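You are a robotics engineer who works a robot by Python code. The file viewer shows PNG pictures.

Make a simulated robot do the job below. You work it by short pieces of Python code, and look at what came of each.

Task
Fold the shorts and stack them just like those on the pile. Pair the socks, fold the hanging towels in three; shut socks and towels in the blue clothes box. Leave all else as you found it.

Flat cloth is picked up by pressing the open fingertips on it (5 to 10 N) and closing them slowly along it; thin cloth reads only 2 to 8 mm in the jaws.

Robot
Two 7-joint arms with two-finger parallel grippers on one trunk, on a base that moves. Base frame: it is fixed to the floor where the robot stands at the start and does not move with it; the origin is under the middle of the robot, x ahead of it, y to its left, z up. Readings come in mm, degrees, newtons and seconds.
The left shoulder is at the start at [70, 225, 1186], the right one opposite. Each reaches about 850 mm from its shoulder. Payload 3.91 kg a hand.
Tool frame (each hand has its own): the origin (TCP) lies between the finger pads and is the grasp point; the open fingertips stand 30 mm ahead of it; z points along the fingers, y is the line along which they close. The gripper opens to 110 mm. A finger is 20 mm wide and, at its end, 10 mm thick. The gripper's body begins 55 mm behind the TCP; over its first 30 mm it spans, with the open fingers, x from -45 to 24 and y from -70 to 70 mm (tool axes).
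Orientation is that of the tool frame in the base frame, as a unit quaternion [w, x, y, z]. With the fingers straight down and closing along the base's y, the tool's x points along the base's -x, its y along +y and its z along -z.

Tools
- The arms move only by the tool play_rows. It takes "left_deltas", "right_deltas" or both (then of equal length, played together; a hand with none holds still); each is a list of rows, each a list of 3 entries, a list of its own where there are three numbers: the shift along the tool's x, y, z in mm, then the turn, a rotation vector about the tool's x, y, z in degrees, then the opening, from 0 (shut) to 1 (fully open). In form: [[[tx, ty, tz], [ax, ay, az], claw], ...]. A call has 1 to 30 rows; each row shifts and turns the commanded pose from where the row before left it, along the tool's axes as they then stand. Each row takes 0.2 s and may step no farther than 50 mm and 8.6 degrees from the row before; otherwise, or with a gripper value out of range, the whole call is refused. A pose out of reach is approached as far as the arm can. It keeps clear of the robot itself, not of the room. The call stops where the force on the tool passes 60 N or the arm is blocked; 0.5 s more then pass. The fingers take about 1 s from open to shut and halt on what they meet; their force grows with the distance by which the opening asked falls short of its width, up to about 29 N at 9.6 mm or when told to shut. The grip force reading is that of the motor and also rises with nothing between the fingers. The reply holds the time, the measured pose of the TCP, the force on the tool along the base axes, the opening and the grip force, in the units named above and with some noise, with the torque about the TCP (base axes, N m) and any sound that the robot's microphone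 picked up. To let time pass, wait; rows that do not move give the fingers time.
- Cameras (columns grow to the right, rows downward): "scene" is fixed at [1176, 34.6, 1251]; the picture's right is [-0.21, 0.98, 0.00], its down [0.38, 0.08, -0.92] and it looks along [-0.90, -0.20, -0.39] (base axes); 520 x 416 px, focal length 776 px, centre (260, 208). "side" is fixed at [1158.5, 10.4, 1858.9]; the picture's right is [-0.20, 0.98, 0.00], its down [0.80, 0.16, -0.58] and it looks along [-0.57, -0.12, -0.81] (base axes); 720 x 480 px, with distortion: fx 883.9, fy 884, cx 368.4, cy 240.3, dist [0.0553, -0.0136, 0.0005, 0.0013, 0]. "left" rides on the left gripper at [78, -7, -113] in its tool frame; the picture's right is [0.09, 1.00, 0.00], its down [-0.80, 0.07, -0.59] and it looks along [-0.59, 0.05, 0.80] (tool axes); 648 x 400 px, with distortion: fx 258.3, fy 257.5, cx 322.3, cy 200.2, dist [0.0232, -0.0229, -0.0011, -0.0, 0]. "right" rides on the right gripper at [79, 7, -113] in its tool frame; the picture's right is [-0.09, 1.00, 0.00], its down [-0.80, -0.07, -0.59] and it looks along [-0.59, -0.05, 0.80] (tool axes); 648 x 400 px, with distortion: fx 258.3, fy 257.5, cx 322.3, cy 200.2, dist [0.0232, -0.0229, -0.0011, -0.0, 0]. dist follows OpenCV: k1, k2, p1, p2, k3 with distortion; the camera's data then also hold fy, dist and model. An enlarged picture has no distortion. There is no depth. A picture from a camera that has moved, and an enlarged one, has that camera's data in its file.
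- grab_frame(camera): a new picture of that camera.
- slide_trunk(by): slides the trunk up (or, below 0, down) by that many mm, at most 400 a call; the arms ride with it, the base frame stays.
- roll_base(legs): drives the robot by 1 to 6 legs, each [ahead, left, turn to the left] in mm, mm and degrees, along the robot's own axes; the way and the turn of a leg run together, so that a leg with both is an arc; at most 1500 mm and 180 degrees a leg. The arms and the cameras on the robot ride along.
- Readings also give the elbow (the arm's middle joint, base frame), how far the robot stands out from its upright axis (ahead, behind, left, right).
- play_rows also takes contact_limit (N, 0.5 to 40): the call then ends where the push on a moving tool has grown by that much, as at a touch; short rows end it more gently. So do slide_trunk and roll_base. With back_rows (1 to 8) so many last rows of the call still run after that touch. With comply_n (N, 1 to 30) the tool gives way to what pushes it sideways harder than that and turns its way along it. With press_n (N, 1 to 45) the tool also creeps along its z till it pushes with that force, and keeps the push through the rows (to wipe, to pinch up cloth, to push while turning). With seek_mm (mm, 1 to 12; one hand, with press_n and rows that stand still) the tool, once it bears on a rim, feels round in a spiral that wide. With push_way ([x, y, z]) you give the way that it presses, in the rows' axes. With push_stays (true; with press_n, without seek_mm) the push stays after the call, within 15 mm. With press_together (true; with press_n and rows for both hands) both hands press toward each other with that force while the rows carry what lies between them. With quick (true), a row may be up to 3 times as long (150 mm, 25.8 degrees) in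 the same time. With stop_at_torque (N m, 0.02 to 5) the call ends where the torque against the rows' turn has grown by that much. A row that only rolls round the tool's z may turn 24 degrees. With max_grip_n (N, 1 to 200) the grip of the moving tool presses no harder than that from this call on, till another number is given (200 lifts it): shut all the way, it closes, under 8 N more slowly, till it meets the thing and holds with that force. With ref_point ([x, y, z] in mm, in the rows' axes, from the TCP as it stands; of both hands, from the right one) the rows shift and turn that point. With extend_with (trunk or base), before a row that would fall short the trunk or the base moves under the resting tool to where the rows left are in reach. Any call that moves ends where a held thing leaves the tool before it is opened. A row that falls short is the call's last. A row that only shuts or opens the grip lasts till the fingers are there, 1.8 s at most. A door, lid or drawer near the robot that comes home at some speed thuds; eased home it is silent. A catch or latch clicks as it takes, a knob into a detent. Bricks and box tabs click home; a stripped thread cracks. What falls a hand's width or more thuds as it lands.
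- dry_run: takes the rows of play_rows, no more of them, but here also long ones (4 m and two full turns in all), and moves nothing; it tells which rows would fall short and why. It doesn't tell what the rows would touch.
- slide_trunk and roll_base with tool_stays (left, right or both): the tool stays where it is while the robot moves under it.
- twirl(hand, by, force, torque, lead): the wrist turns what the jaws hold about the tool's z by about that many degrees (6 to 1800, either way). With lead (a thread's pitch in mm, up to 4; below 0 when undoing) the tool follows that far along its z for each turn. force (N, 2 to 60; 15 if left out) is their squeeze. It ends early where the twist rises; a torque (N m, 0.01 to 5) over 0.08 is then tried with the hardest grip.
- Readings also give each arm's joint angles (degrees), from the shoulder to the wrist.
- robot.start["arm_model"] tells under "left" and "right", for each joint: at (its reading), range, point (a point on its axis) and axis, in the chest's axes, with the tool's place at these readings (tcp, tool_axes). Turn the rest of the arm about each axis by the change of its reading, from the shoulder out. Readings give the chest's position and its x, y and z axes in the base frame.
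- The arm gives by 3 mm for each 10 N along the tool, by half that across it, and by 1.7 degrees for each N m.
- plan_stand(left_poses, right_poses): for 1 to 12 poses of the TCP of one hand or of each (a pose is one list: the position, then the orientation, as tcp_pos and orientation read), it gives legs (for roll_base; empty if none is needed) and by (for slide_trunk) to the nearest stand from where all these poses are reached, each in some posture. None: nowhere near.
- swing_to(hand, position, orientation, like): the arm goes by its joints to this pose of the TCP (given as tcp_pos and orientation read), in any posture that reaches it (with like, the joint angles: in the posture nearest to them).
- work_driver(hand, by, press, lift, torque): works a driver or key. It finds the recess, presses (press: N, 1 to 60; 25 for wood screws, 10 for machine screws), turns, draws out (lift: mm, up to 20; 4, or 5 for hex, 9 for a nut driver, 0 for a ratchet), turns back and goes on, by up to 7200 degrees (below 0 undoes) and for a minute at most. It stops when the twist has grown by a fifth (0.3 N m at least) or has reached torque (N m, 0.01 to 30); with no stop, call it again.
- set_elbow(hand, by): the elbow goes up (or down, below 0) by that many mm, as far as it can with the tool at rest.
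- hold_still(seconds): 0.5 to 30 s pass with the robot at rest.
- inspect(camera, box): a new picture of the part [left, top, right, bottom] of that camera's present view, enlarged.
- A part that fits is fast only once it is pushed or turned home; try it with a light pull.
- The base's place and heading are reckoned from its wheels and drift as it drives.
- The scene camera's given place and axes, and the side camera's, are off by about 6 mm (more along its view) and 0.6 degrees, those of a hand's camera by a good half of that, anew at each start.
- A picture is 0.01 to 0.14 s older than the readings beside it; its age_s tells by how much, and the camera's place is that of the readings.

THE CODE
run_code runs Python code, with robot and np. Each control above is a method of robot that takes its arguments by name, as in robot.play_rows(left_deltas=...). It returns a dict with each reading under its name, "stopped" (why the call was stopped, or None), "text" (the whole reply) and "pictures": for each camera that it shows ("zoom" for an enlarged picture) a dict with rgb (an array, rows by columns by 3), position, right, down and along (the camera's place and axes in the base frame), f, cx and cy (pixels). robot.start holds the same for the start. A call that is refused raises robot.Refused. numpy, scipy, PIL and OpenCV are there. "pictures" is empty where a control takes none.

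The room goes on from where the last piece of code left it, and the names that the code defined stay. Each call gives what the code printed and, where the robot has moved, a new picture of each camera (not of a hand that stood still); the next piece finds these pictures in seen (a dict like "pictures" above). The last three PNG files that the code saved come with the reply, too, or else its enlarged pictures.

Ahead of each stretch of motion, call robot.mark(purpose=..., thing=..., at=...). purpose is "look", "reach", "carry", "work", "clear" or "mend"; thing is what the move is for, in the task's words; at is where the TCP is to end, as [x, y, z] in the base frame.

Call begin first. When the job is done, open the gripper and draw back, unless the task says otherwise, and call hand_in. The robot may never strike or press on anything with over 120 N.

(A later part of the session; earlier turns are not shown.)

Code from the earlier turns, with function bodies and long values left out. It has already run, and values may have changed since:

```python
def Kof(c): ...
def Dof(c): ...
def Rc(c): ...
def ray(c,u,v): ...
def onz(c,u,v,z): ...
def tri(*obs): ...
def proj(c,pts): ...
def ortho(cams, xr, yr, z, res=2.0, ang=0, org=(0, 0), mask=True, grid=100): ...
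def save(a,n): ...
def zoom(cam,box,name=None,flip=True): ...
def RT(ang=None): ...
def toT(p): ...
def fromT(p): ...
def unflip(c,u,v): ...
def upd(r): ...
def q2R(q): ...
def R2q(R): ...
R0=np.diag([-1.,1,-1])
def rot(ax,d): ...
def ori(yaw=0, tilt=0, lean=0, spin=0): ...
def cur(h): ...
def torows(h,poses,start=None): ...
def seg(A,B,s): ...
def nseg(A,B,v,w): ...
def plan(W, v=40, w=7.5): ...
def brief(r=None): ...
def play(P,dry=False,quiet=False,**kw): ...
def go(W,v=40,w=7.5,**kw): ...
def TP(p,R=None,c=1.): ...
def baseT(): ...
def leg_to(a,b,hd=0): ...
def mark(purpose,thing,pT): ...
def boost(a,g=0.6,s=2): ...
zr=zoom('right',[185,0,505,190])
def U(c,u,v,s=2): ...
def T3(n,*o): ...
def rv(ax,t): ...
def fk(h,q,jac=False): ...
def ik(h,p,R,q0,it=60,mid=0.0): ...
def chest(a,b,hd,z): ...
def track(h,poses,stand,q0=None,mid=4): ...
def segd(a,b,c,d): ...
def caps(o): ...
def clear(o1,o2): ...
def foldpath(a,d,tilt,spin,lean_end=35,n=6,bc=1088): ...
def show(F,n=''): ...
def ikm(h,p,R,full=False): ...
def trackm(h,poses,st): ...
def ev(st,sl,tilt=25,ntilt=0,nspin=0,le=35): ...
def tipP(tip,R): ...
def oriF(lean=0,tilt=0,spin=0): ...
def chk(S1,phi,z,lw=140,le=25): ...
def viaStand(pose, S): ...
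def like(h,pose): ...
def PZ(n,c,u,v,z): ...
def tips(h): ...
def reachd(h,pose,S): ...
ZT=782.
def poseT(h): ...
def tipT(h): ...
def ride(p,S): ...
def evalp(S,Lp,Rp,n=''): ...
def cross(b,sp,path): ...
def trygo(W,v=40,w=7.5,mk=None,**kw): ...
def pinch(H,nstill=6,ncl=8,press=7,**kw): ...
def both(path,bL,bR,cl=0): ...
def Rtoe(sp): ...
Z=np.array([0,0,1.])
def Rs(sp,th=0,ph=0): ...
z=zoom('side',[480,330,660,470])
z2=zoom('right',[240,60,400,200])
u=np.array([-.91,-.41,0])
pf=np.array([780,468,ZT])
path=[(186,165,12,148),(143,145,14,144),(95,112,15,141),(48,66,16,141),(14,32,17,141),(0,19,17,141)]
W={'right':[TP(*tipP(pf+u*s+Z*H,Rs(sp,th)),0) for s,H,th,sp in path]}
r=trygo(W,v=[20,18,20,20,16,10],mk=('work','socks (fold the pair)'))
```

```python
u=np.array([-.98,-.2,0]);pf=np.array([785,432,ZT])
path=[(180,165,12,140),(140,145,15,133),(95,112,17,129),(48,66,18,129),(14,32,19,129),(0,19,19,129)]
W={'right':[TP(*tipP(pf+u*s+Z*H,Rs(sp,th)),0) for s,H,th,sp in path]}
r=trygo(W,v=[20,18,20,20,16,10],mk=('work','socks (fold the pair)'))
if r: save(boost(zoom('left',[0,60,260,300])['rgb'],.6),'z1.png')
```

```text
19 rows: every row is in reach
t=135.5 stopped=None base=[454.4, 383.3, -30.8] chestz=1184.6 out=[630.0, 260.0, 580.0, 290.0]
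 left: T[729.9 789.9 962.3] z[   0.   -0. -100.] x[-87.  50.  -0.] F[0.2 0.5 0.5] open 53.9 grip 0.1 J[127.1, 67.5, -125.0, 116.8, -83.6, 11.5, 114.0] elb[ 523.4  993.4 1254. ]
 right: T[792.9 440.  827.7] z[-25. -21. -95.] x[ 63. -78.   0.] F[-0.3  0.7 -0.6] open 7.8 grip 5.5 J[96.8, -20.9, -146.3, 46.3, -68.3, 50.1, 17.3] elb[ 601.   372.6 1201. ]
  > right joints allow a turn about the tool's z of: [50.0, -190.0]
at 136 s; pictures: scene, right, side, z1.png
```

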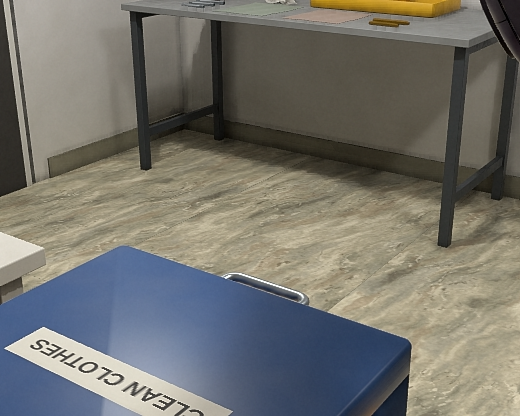

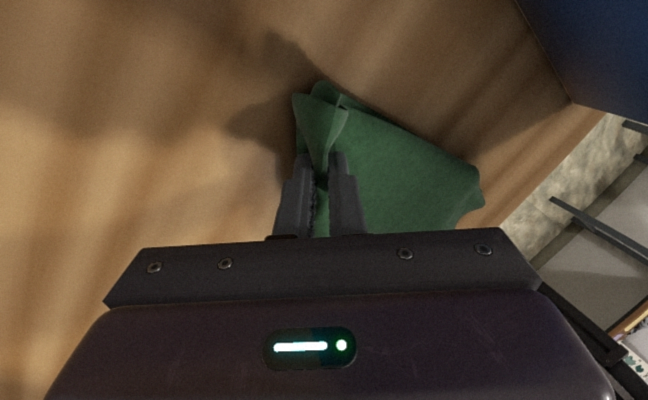

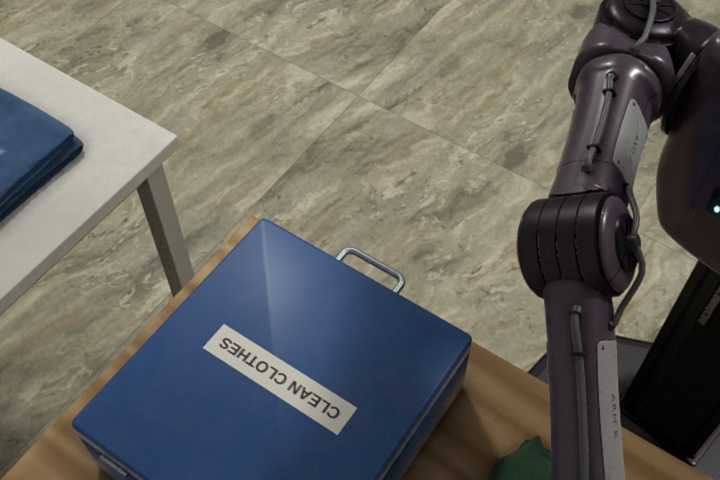

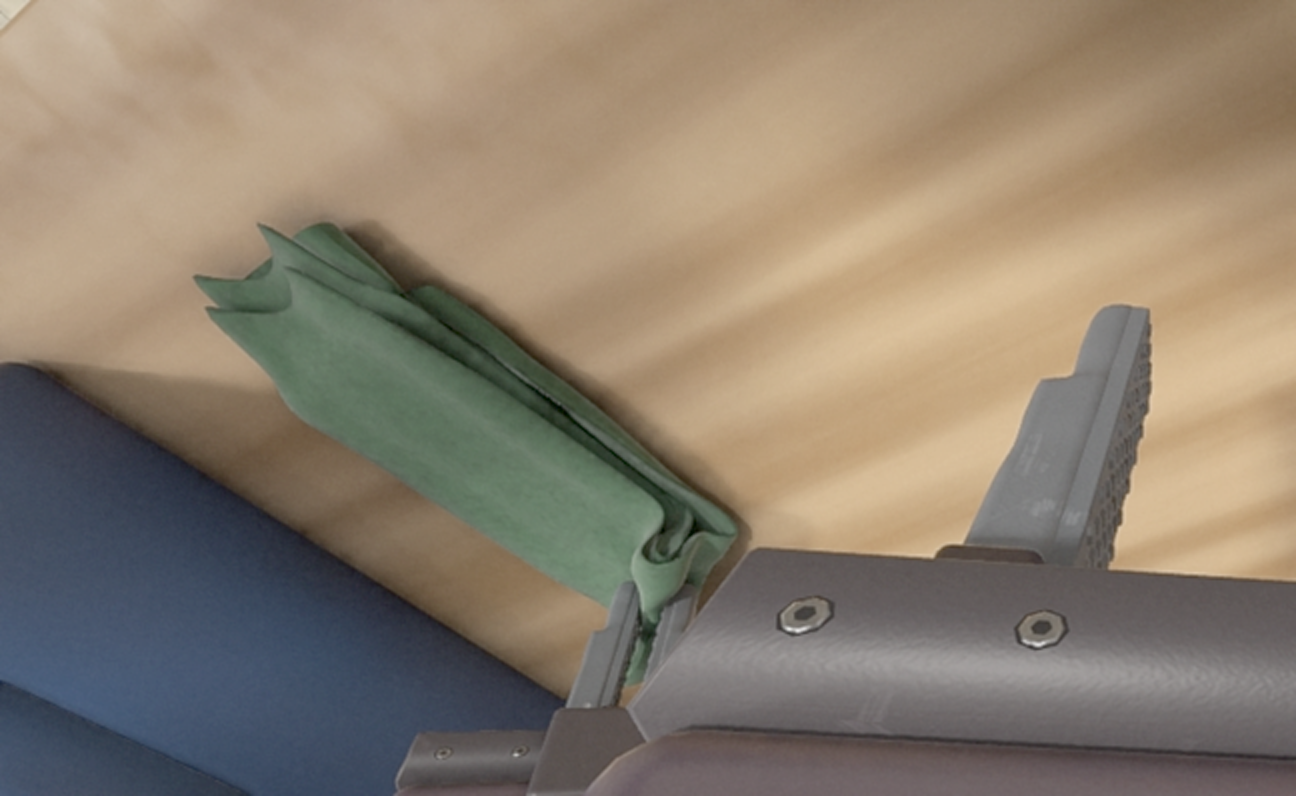

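```python
zq=zoom('left',[25,95,135,165]);save(boost(zq['rgb'],.55),'z1.png')
for n,u_,v_,z_ in[('toe a',195,277,795),('toe b',260,224,795),('toe c',208,309,799),('toe d',285,267,799),('cuff in',330,223,787),('cuff out',418,286,784)]:
    zz=zoom('left',[0,60,260,300]) if n=='toe a' else zz
    PZ(n,zz,u_/2,v_/2,z_)
```

```text
toe a [602.8 411.5 795. ]
toe b [601.1 454.8 795. ]
toe c [612.8 407.3 799. ]
toe d [615.  450.9 799. ]
cuff in [610.  467.6 787. ]
cuff out [638.8 468.5 784. ]
at 136 s; pictures: z1.png
```

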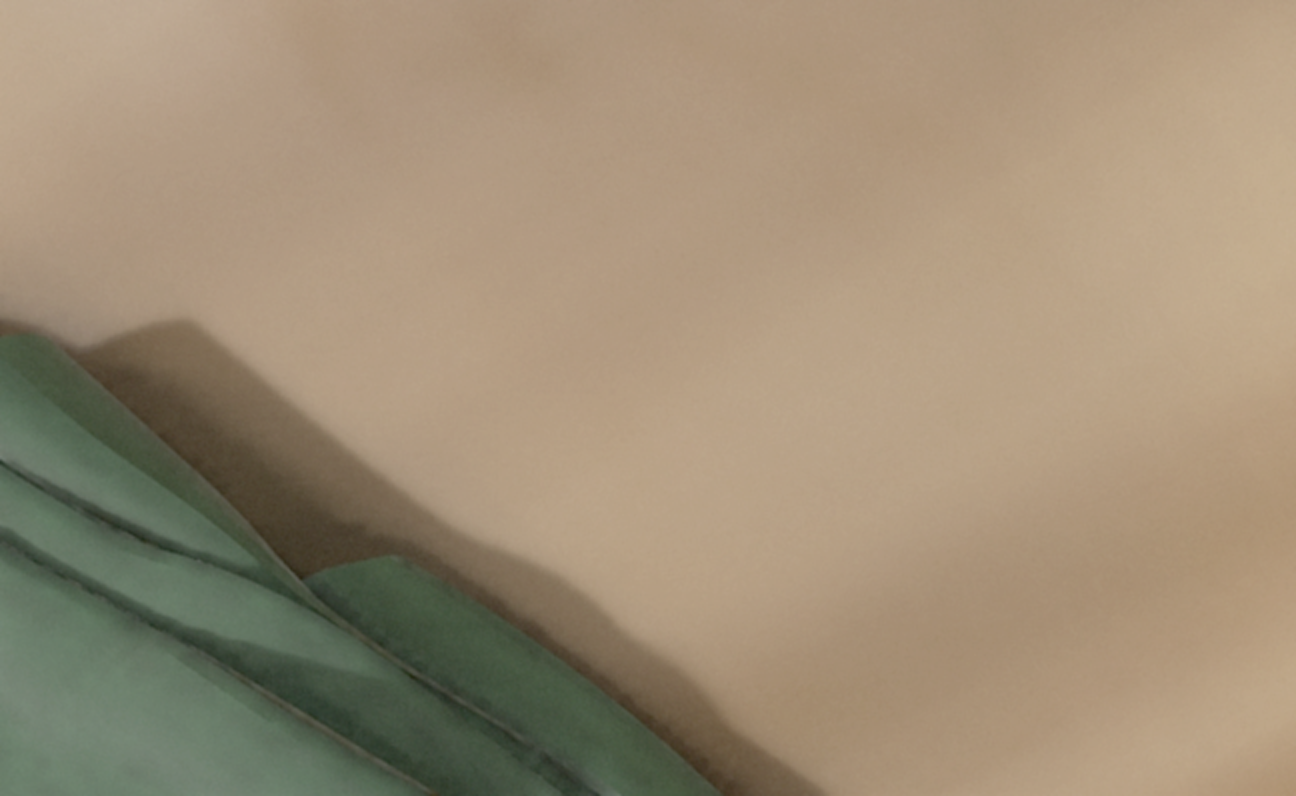

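```python
dn=np.array([.78,.63,0])
W={'right':[TP(*tipP(pf+dn*6+Z*20,Rs(129,16)),.2),TP(*tipP(pf+dn*14+Z*22,Rs(129,13)),.33),TP(*tipP(pf+dn*50+Z*26,Rs(129,2)),.33),TP(*tipP(pf+dn*40+[-15,0,110],Rs(135,0,-10)),.45),TP(*tipP([790,400,ZT+190],oriF(10,35,170)),.6)]}
r=trygo(W,v=[3,4,10,30,35],mk=('clear','socks'))
```

```text
19 rows: every row is in reach
t=140.0 stopped=None base=[454.4, 383.3, -30.8] chestz=1184.6 out=[540.0, 260.0, 570.0, 450.0]
 left: T[730.1 789.8 962.1] z[   0.   -0. -100.] x[-87.  50.  -0.] F[ 0.2 -0.6 -0.4] open 53.9 grip 0.0 J[127.0, 67.6, -125.1, 116.5, -83.5, 11.5, 113.7] elb[ 523.4  993.4 1254. ]
 right: T[772.9 394.7 997.3] z[ 57.  14. -81.] x[ 81. -27.  52.] F[ 0.4  1.9 -2. ] open 66.1 grip 0.0 J[122.4, 34.1, -119.4, 119.8, -50.6, -13.7, -2.2] elb[ 509.3  111.3 1315. ]
  > right joints allow a turn about the tool's z of: [180.0, -180.0]
at 140 s; pictures: scene, right, side
```

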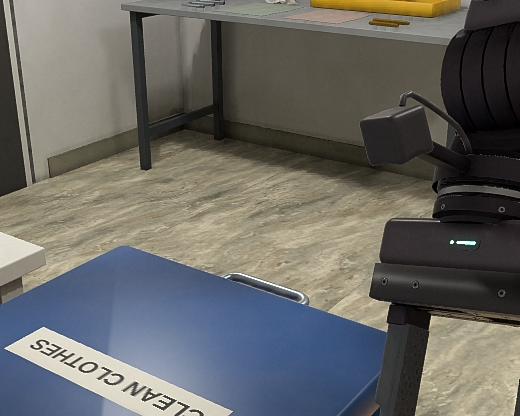

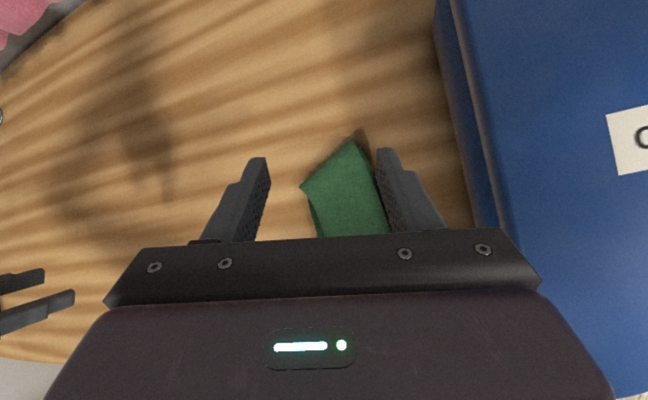

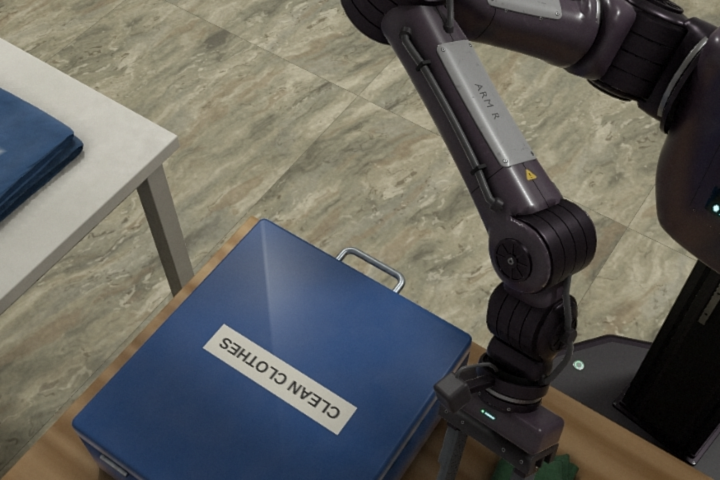

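```python
def Rt(side,psi=50,p=25,pitch=0):
    ps=np.radians(psi*side);pp=np.radians(p);z=np.array([np.cos(pp)*np.cos(ps),np.cos(pp)*np.sin(ps),-np.sin(pp)])
    x=Z-z*z[2];x/=np.linalg.norm(x);return rot('y',pitch)@np.array([x,np.cross(z,x),z]).T
def Rl(side,lean=35,tilt=0): return rot('x',lean*side)@rot('y',-tilt)@rot('z',180)@R0
print(Rt(1,50,25,65).round(2),Rl(1,36).round(2))
def tw(side,bc,hw=115):
    b=bc-side*hw
    return [tipP([1065,b,940],Rt(side)),tipP([930,b,1060],Rt(side,50,25,35)),tipP([760,b,1125],Rl(side,38,15)),tipP([730,b,1110],Rl(side,38,10)),tipP([920,b,ZT+110],Rl(side,38,10)),tipP([820,b,ZT+15],Rl(side,38,0))]
for S in[(280,715,0,1186),(320,715,0,1186),(350,715,0,1186),(320,715,0,1250)]:
    N,F=evalp(S,tw(-1,715),tw(1,715));print('   ',[round(o['e']) for o in N],[round(o['m']) for o in N],N[0]['q'],N[3]['q'])
```

```text
[[ 0.9  0.3 -0.1]
 [ 0.3 -0.6  0.7]
 [ 0.1 -0.7 -0.7]] [[ 1.  -0.   0. ]
 [-0.  -0.8  0.6]
 [-0.  -0.6 -0.8]]
 [ 280  715    0 1186] L e 0 m 16 d 608 elb b 1205 | R e 0 m 16 d 609 clr 196
    [0, 0, 0, 0, 0, 0] [48, 32, 16, 16, 35, 37] [  81.    32.2  -99.4   52.8  -11.3   26.8 -100.5] [109.9  65.1 -82.5 118.3 -67.6  29.7 -18. ]
 [ 320  715    0 1186] L e 0 m 17 d 570 elb b 1218 | R e 0 m 17 d 570 clr 196
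    [0, 0, 0, 0, 0, 0] [47, 32, 17, 17, 37, 39] [  81.6   40.8 -100.2   67.9  -10.1   20.2  -99.9] [111.1  70.4 -80.6 127.  -67.   30.8 -13. ]
 [ 350  715    0 1186] L e 0 m 11 d 541 elb b 1225 | R e 0 m 11 d 542 clr 196
    [0, 0, 0, 0, 0, 0] [46, 32, 14, 11, 37, 40] [  82.    46.2 -101.    77.3   -9.3   16.2  -99.7] [112.3  74.3 -78.9 133.3 -66.5  32.2  -9.2]
 [ 320  715    0 1250] L e 0 m 14 d 590 elb b 1223 | R e 0 m 14 d 591 clr 196
    [0, 0, 0, 0, 0, 0] [46, 38, 16, 14, 41, 43] [  74.9   36.7 -101.5   60.7   -4.    22.1 -101.8] [101.9  73.3 -83.4 130.4 -61.5  22.6 -17.5]
at 140 s; pictures: none, as the robot has not moved
```

```python
mark('reach','hanging towel (pink)',[830,660,997])
r=upd(robot.roll_base(legs=[leg_to(300,712,0)]));print(baseT(),tipT('left'),tipT('right'))
mL=tipP([800,980,1000],oriF(-15,25,-125));mR=tipP([880,600,985],Rt(1,35,42))
W={'left':[TP(*mL,.55),TP(*tipP([965,890,985],Rt(-1,42,22)),.55)],'right':[TP(*mR,.55),TP(*tipP([965,530,985],Rt(1,42,22)),.55)]}
r=trygo(W,w=8.3,mk=('reach','hanging towel (pink)'))
```

```text
(array([302. , 710.6]), 0.0) [ 714.5 1037.4  932.1] [830.4 659.3 973.1]
26 rows: every row is in reach
t=148.6 stopped=None base=[551.9, 539.9, -22.6] chestz=1184.8 out=[690.0, 260.0, 560.0, 560.0]
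 left: T[944.6 908.2 995.6] z[ 69. -62. -37.] x[ 28. -25.  93.] F[-0.3 -2.   1.2] open 59.7 grip 0.2 J[101.7, 62.8, -122.4, 99.0, 0.9, 6.9, -91.1] elb[ 522.3 1196.6 1205. ]
 right: T[944.8 511.4 996. ] z[ 69.  62. -37.] x[28. 25. 93.] F[ 0.9  1.2 -1.6] open 60.0 grip 0.1 J[100.4, 63.8, -120.6, 98.5, 0.0, 8.2, -91.9] elb[ 518.7  226.7 1202. ]
  > left joints allow a turn about the tool's z of: [90.0, -280.0]
  > right joints allow a turn about the tool's z of: [280.0, -90.0]
at 149 s; pictures: scene, right, left, side
```

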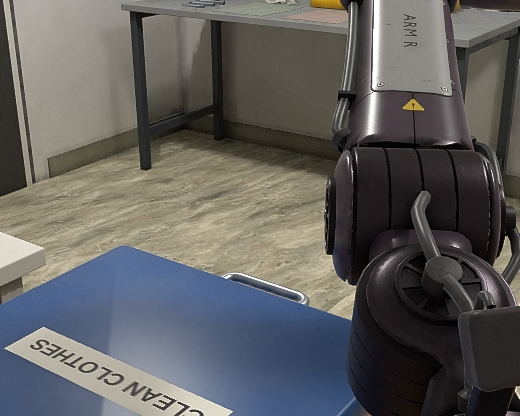

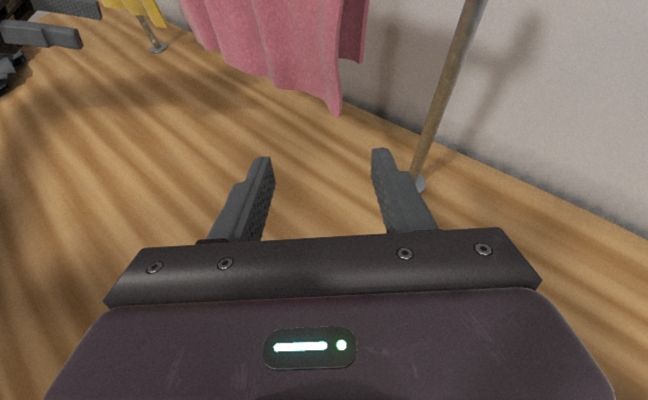

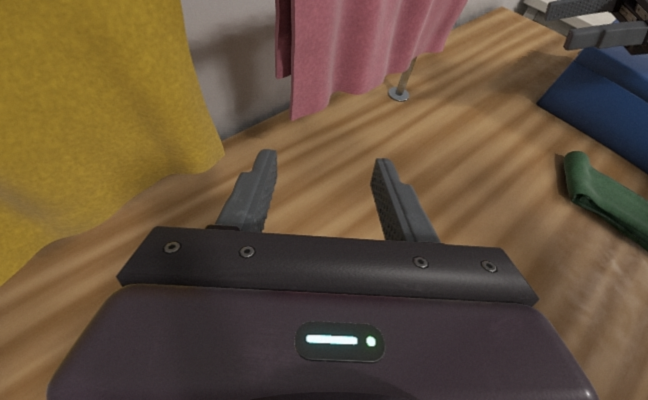

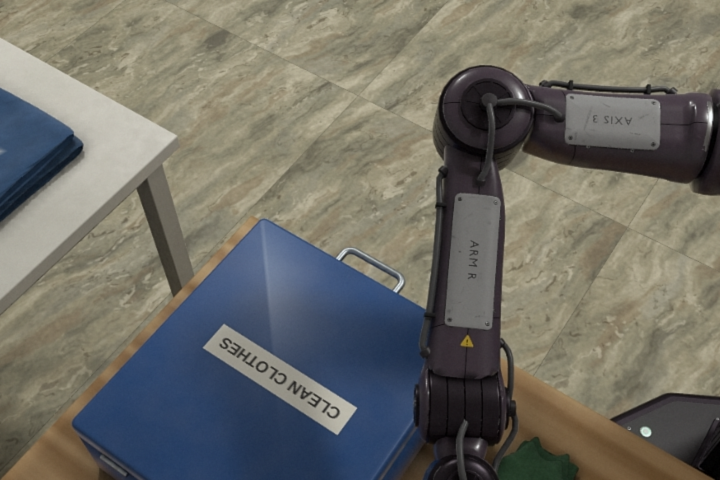

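```python
V14=dict(seen)
zR=zoom('right',[150,0,450,200]);zL=zoom('left',[200,0,500,170]);save(boost(zR['rgb'],.8),'z1.png');save(boost(zL['rgb'],.8),'z2.png')
fR=T3('footR',(V14['right'],414,183),(V14['left'],398,95));PZ('footR',V14['left'],398,95,785);PZ('footL',V14['right'],160,47,785)
PZ('footR V2',*U(zr,1218,509),785);PZ('footL V2',*U(zr,172,600),785)
```

```text
footR [1137.4  517.3  778.8] [3. 3.]
footR [1129.2  528.   785. ]
footL [1130.2 1237.5  785. ]
footR V2 [1114.   518.9  785. ]
footL V2 [1117.4 1235.1  785. ]
at 149 s; pictures: z1.png, z2.png
```

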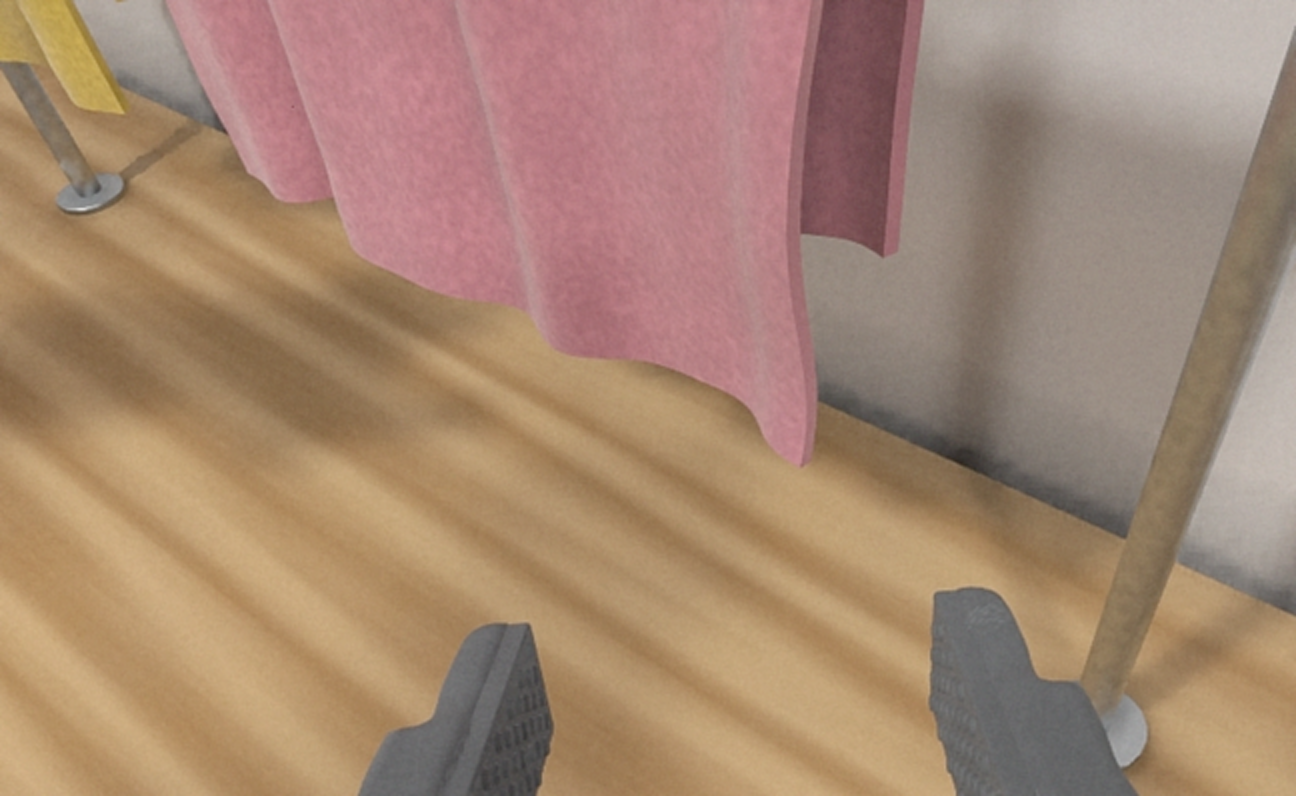

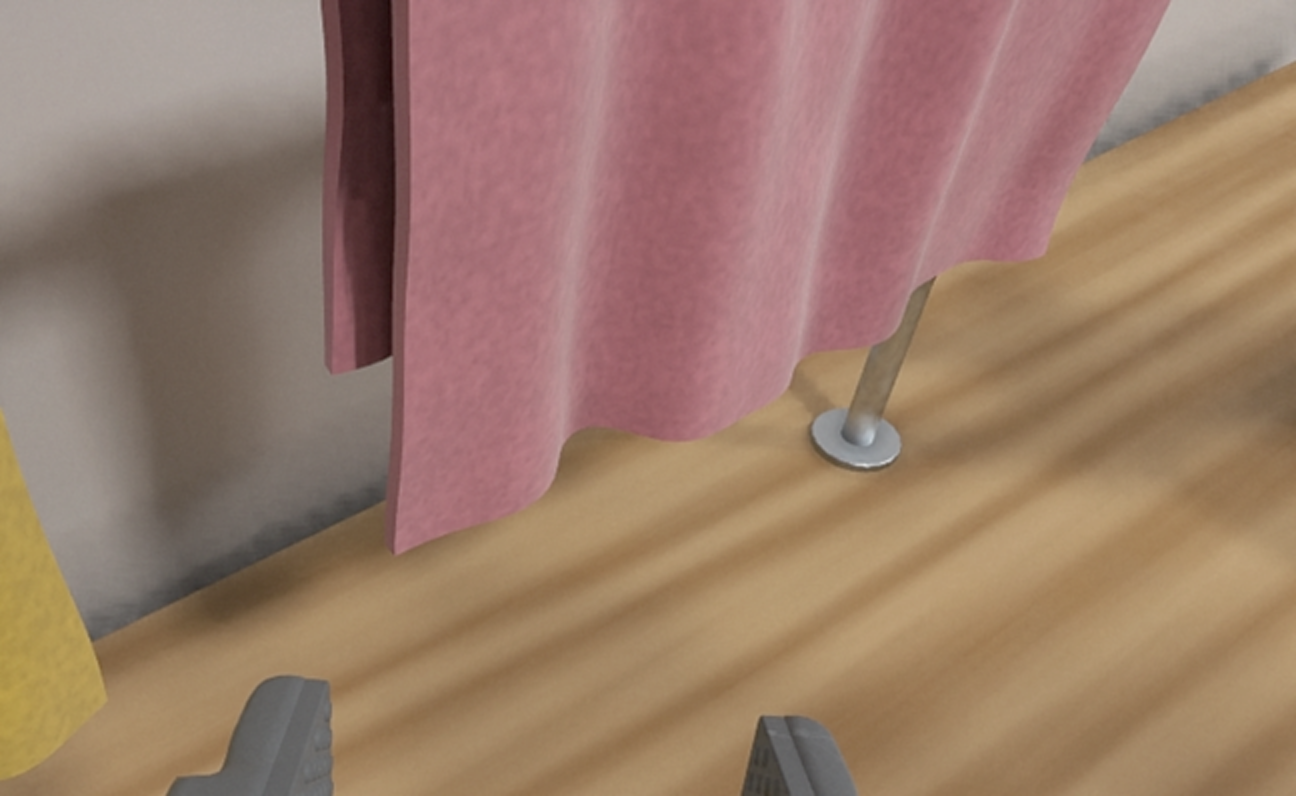

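```python
def N2(c,u,v,s=2): return c,(u+.5)/s-.5,(v+.5)/s-.5
zr2=dict(zr);zr2['position']=zr['position']+fromT([13,4,0])
T3('front R',N2(zR,800,466),N2(zL,1045,256));T3('front R+',N2(zR,800,466),N2(zL,1045,256),U(zr2,1162,369))
T3('front L',N2(zL,398,553),U(zr2,747,393));T3('back L',N2(zL,340,373),U(zr2,741,323))
T3('yellow front R',N2(zL,107,700),N2(zR,126,113));T3('yellow front R',N2(zL,107,700),U(zr2,623,402))
def onb(c,u,v,b):
    o,d=ray(c,u,v);o=toT(o);d=toT(d);return o+d*(b-o[1])/d[1]
def ona(c,u,v,a):
    o,d=ray(c,u,v);o=toT(o);d=toT(d);return o+d*(a-o[0])/d[0]
for bb in(585,592): print('back R',onb(*N2(zR,890,256),bb),'edge',onb(*N2(zR,800,230),bb),onb(*N2(zR,818,10),bb),onb(*N2(zR,915,10),bb))
for bb in(833,840): print('back L',onb(*N2(zL,332,373),bb),'edge',onb(*N2(zL,400,350),bb),onb(*N2(zL,402,10),bb),onb(*N2(zL,332,10),bb))
for n,(u_,v_) in dict(pTL=(739,126),pTR=(1169,103),yTR=(617,134),yTL=(168,170),rail=(680,153),yBR=(623,402),yBL=(190,444),yback=(622,338)).items(): print(n,ona(*U(zr2,u_,v_),1085),ona(*U(zr2,u_,v_),1070))
```

```text
front R [1054.9  592.1  928.3] [1.7 1.7]
front R+ [1054.9  592.2  928.3] [1.7 1.7 0.1]
front L [1055.   847.   934.9] [0.4 0.4]
back L [1072.5  847.7  970.3] [1. 1.]
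yellow front R [1057.3  919.5  933.9] [1.9 1.9]
yellow front R [1050.8  920.8  938.2] [0. 0.]
back R [1082.5  585.   974.5] edge [1050.5  585.   996.1] [1057.2  585.  1031.2] [1087.1  585.  1020.8]
back R [1092.8  592.   967. ] edge [1059.   592.   989.8] [1066.1  592.  1026.8] [1097.7  592.  1015.8]
back L [1099.2  833.   948.9] edge [1072.2  833.   969.2] [1069.9  833.  1029.6] [1090.4  833.  1022.9]
back L [1088.1  840.   957.6] edge [1062.6  840.   976.8] [1060.4  840.  1034. ] [1079.8  840.  1027.6]
pTL [1085.   840.4 1091.4] [1070.   840.9 1095.1]
pTR [1085.   570.2 1086.1] [1070.   577.1 1089.9]
yTR [1085.   915.4 1092. ] [1070.   914.1 1095.7]
yTL [1085.  1185.5 1090. ] [1070.  1177.8 1093.7]
rail [1085.   877.8 1077.2] [1070.   877.4 1081.3]
yBR [1085.   924.2  920.5] [1070.   922.7  928.3]
yBL [1085.  1191.6  916.8] [1070.  1183.8  924.7]
yback [1085.   921.8  962.2] [1070.   920.4  969. ]
at 149 s; pictures: none, as the robot has not moved
```

```python
def towel_in(cR,cL):
    RR=Rt(1,50,12);RL=Rt(-1,50,12);tR=cR+[8,28,17];tL=cL+[8,-28,17]
    return {'left':[TP(*tipP(tL-RL[:,2]*65,RL),.5),TP(*tipP(tL,RL),.5)],'right':[TP(*tipP(tR-RR[:,2]*65,RR),.5),TP(*tipP(tR,RR),.5)]}
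W=towel_in(np.array([1055,592,928.]),np.array([1056,845,932.]))
r=trygo(W,v=[25,15],mk=('reach','hanging towel (pink, lower corners)'));print(tips('left'),tips('right'))
save(np.hstack([boost(zoom('left',[220,60,420,230])['rgb'],.8,s=1),boost(zoom('right',[220,60,420,230])['rgb'],.8,s=1)]),'z1.png')
```

```text
9 rows: every row is in reach
t=151.4 stopped=None base=[551.9, 539.9, -22.6] chestz=1184.8 out=[790.0, 260.0, 470.0, 460.0]
 left: T[1045.2  839.5  954.5] z[ 62. -75. -21.] x[ 14. -16.  98.] F[-1.1 -0.7  1.1] open 56.8 grip 0.2 J[82.1, 37.1, -113.6, 62.6, 18.0, 22.6, -87.4] elb[ 618.1 1104.3 1143. ]
 right: T[1043.4  597.1  951. ] z[ 63.  75. -21.] x[14. 16. 98.] F[ 3.3  1.5 -2.4] open 53.9 grip 0.1 J[81.2, 36.7, -112.3, 63.4, 17.3, 21.1, -88.9] elb[ 619.1  323.8 1139. ]
  > left joints allow a turn about the tool's z of: [110.0, -360.0]
  > right joints allow a turn about the tool's z of: [360.0, -110.0]
[array([1085.8,  835.1,  948. ]), array([1042.1,  798.8,  948.3])] [array([1041.6,  636.9,  944.7]), array([1082.9,  602.2,  944.7])]
at 151 s; pictures: scene, right, left, side, z1.png
```

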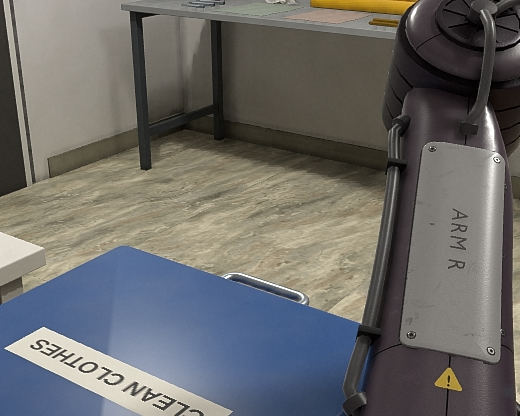

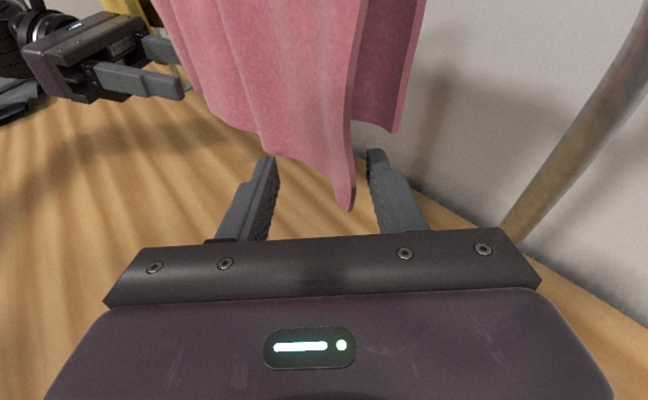

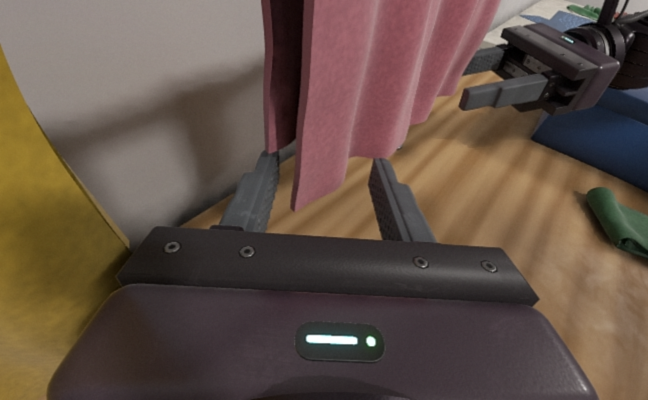

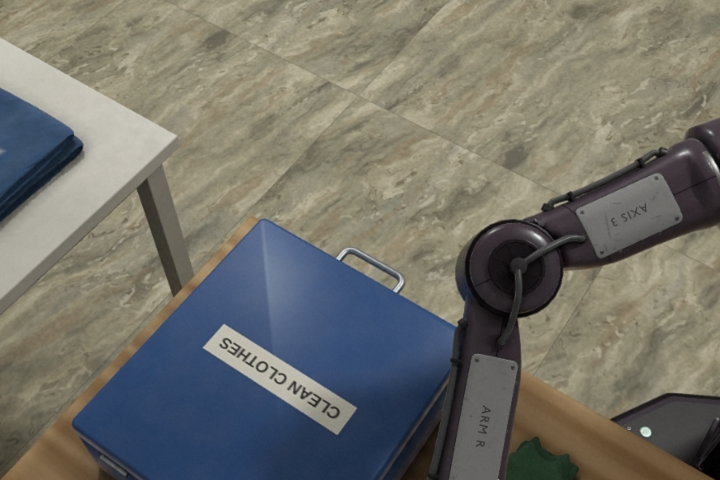

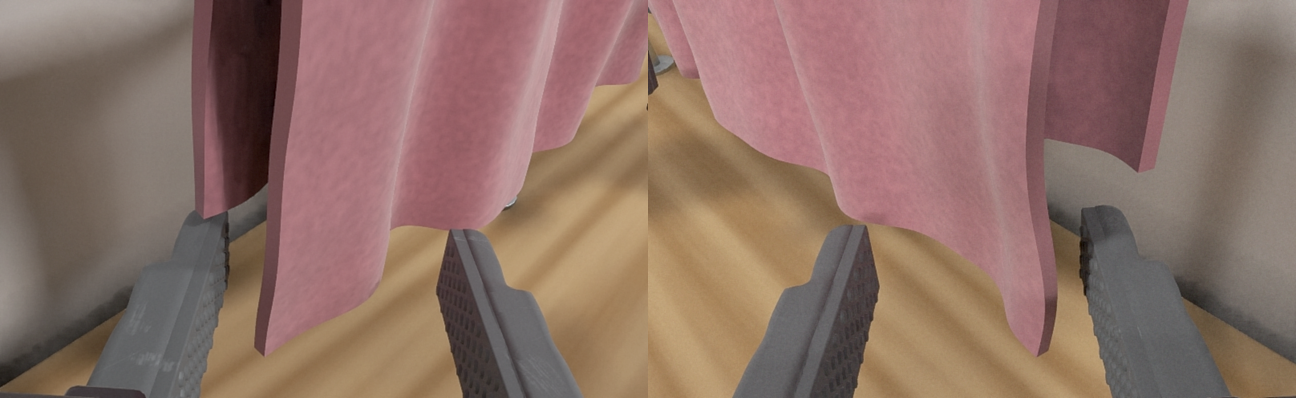

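```python
T3('front L',(seen['left'],295,210),N2(zL,398,553));T3('back L',(seen['left'],270,153),N2(zL,338,373));T3('front R',(seen['right'],347,211),N2(zR,800,466));T3('back R',(seen['right'],394,133),N2(zR,890,256))
def shut(hs,steps=(.33,.16,0,0,0,0)):
    return play({h:[(*cur(h),c) for c in steps] for h in hs})
mark('work','hanging towel (pink, grip the corners)',poseT('left')[0])
r=shut(('left','right'))
save(np.hstack([boost(zoom('left',[220,60,420,230])['rgb'],.8,s=1),boost(zoom('right',[220,60,420,230])['rgb'],.8,s=1)]),'z1.png')
```

```text
front L [1065.6  839.3  923. ] [0.2 0.2]
back L [1083.8  841.2  960.5] [0. 0.]
front R [1057.4  593.5  928. ] [0.3 0.3]
back R [1091.5  591.3  967.9] [0.2 0.2]
t=154.6 stopped=None base=[551.9, 539.9, -22.6] chestz=1184.8 out=[770.0, 260.0, 470.0, 460.0]
 left: T[1044.6  839.1  955.6] z[ 62. -75. -21.] x[ 14. -16.  98.] F[ 0.5 -0.6  0.2] open 3.2 grip 23.9 J[82.4, 37.3, -113.7, 63.1, 17.8, 22.3, -87.6] elb[ 617.7 1105.2 1144. ]
 right: T[1043.5  596.6  950.6] z[ 63.  75. -21.] x[14. 16. 98.] F[ 2.3  2.2 -3.2] open 2.9 grip 29.6 J[81.2, 36.7, -112.3, 63.3, 17.2, 21.3, -88.8] elb[ 619.1  323.8 1139. ]
  > left joints allow a turn about the tool's z of: [110.0, -360.0]
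  > right joints allow a turn about the tool's z of: [360.0, -110.0]
at 155 s; pictures: scene, right, left, side, z1.png
```

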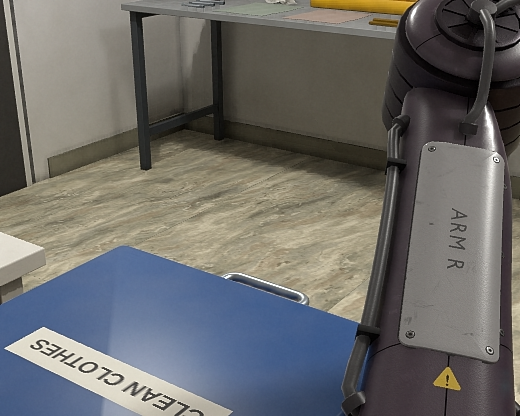

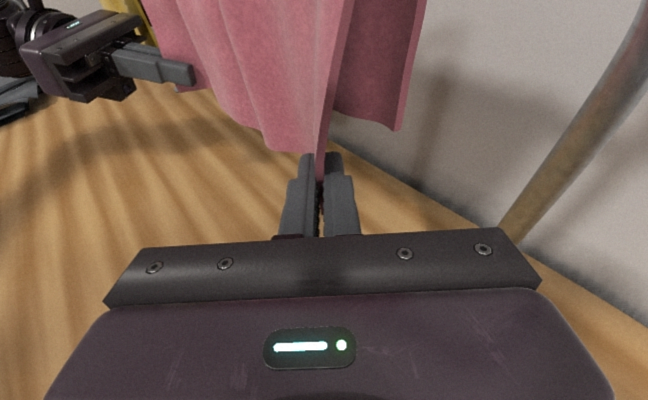

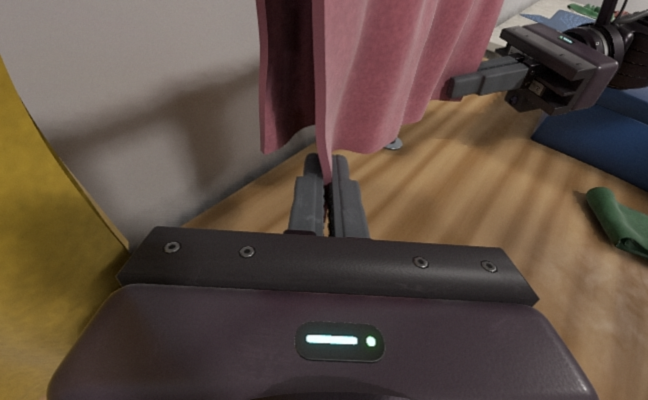

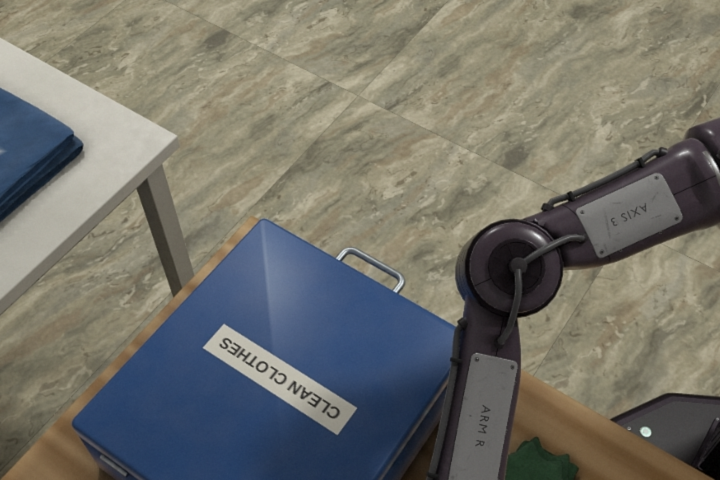

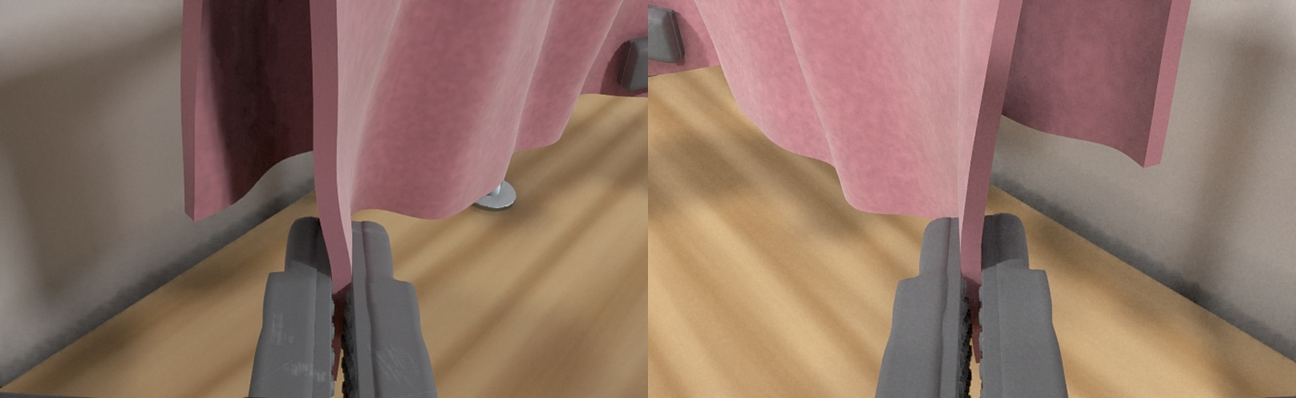

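```python
def pair(path,bc,cl=0):
    # path: (a, z, half gap, orientation of side, [claw])
    return {h:[TP(*tipP([p[0],bc-s*p[2],p[1]],p[3](s)),cl if len(p)<5 else p[4]) for p in path] for h,s in(('left',-1),('right',1))}
bcP=718
def pulloff(bc,hw):
    return pair([(1035,950,hw,lambda s:Rt(s,50,12,5)),(990,977,hw+1,lambda s:Rt(s,50,12,18)),(942,1040,hw+3,lambda s:Rt(s,48,12,38)),(870,1085,hw+4,lambda s:Rt(s,45,12,58)),(780,1100,hw+4,lambda s:Rl(s,40,8))],bc)
r=trygo(pulloff(bcP,99),v=[14,20,24,24,22],mk=('carry','hanging towel (pink, off the rail)'))
```

```text
18 rows: every row is in reach
t=158.9 stopped=None base=[551.9, 539.9, -22.6] chestz=1184.4 out=[560.0, 260.0, 550.0, 550.0]
 left: T[ 774.8  839.3 1121.8] z[ 14. -64. -76.] x[99.  9. 11.] F[ 0.5 -1.7 -0.9] open 2.9 grip 23.7 J[128.1, 61.7, -109.1, 114.2, -52.7, 35.2, -17.0] elb[ 501.  1193.1 1278. ]
 right: T[ 775.4  596.8 1122.2] z[ 14.  63. -76.] x[99. -9. 11.] F[ 1.8  1.6 -2.3] open 2.9 grip 29.1 J[124.3, 60.7, -104.3, 114.1, -54.2, 33.4, -16.3] elb[ 509.5  235.9 1273. ]
  > left joints allow a turn about the tool's z of: [160.0, -190.0]
  > right joints allow a turn about the tool's z of: [190.0, -160.0]
at 159 s; pictures: scene, right, left, side
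```

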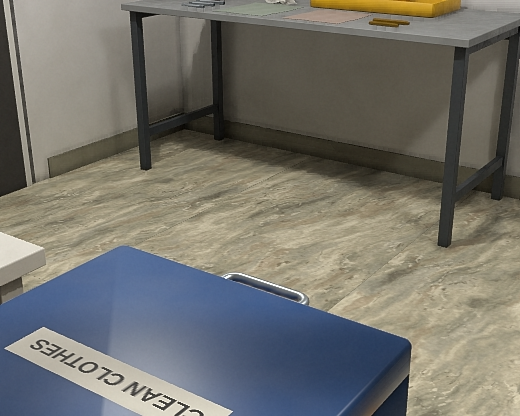

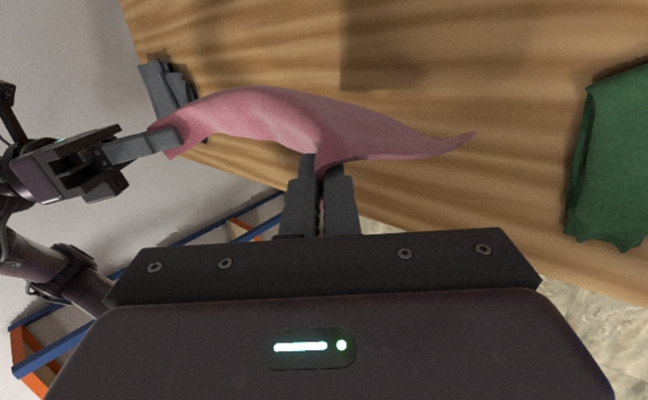

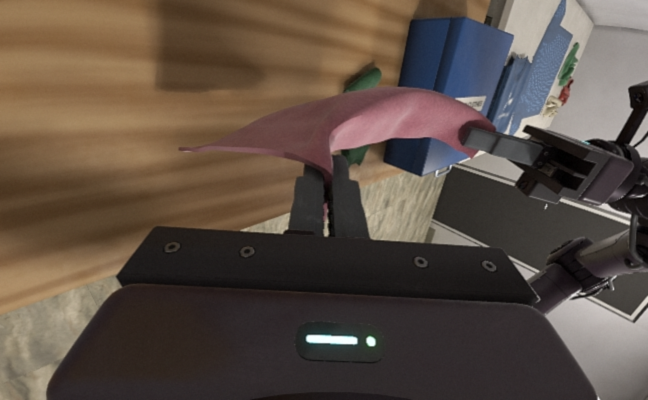

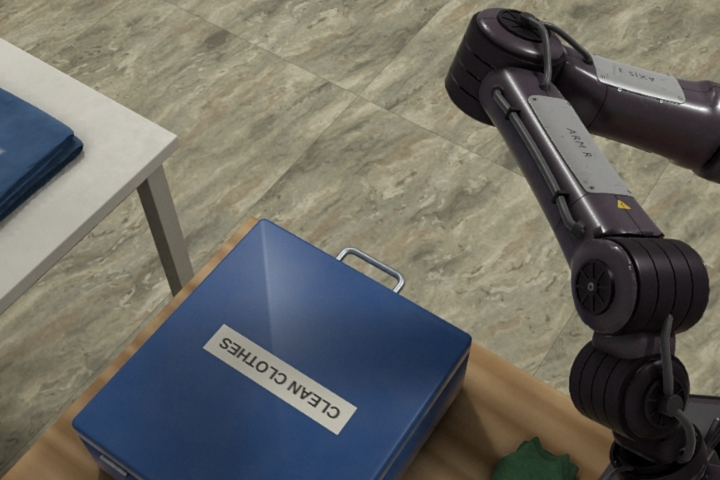

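```python
save(boost(zoom('left',[480,0,620,140])['rgb'],.8),'z1.png')
a1=robot.grab_frame(camera='left')['pictures']['left'];a2=robot.grab_frame(camera='right')['pictures']['right']
save(np.hstack([a1['rgb'],a2['rgb']]),'z2.png')
for bb in(850,860): print(onb(seen['left'],179,149,bb),onb(seen['right'],478,132,2*bcP-bb))
```

```text
[730.8 850.  881.9] [739.6 586.  832. ]
[745.3 860.  926.9] [753.  576.  884.9]
at 164 s; pictures: z1.png, z2.png
```

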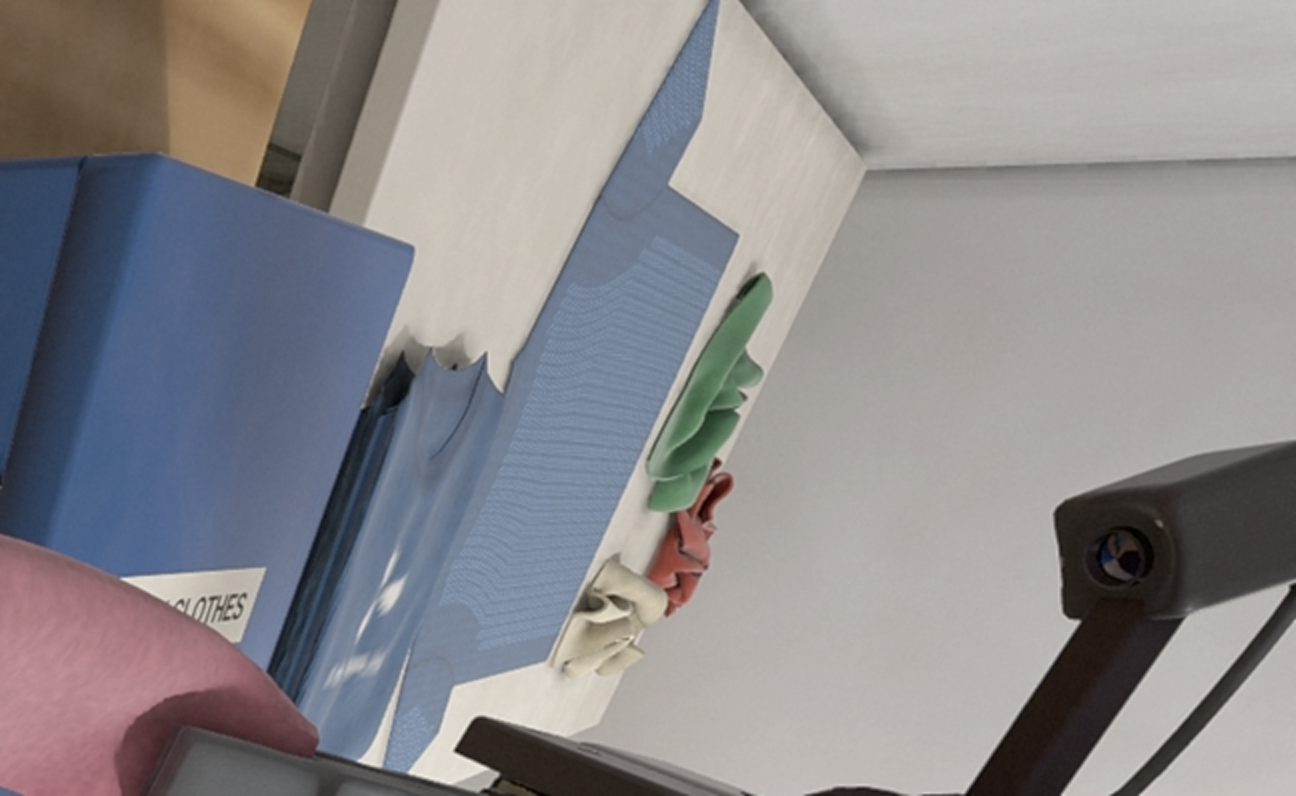

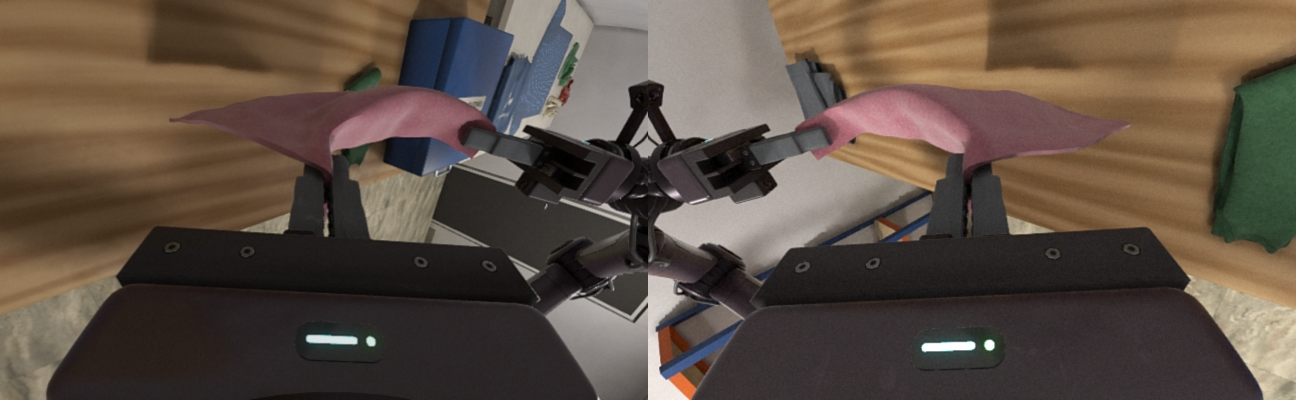

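```python
def laydown(bc,hw,a0=680):
    R_=lambda s:Rl(s,40,8)
    return pair([(a0+25,ZT+292,hw,R_),(a0,ZT+264,hw,R_),(a0+55,ZT+248,hw,R_),(a0+120,ZT+208,hw,R_),(a0+180,ZT+155,hw,R_),(a0+228,ZT+105,hw,R_)],bc)
r=trygo(laydown(bcP,104),v=[20,14,18,22,22,20],mk=('work','towel (pink, lay two thirds flat)'))
```

```text
23 rows: every row is in reach
t=169.2 stopped=None base=[551.9, 539.9, -22.6] chestz=1185.5 out=[690.0, 260.0, 490.0, 490.0]
 left: T[904.5 843.8 909.6] z[ 14. -64. -76.] x[99.  9. 11.] F[-0.6 -1.6  1. ] open 2.9 grip 24.0 J[99.6, 42.3, -119.2, 82.1, -30.9, 31.6, -33.2] elb[ 603.1 1127.3 1215. ]
 right: T[903.7 595.3 910.2] z[ 14.  63. -76.] x[ 99. -10.  10.] F[-0.2  3.  -1.7] open 2.9 grip 29.5 J[98.2, 41.5, -116.5, 82.3, -32.6, 29.8, -32.8] elb[ 606.4  302.3 1210. ]
  > left joints allow a turn about the tool's z of: [150.0, -230.0]
  > right joints allow a turn about the tool's z of: [230.0, -160.0]
at 169 s; pictures: scene, right, left, side
```

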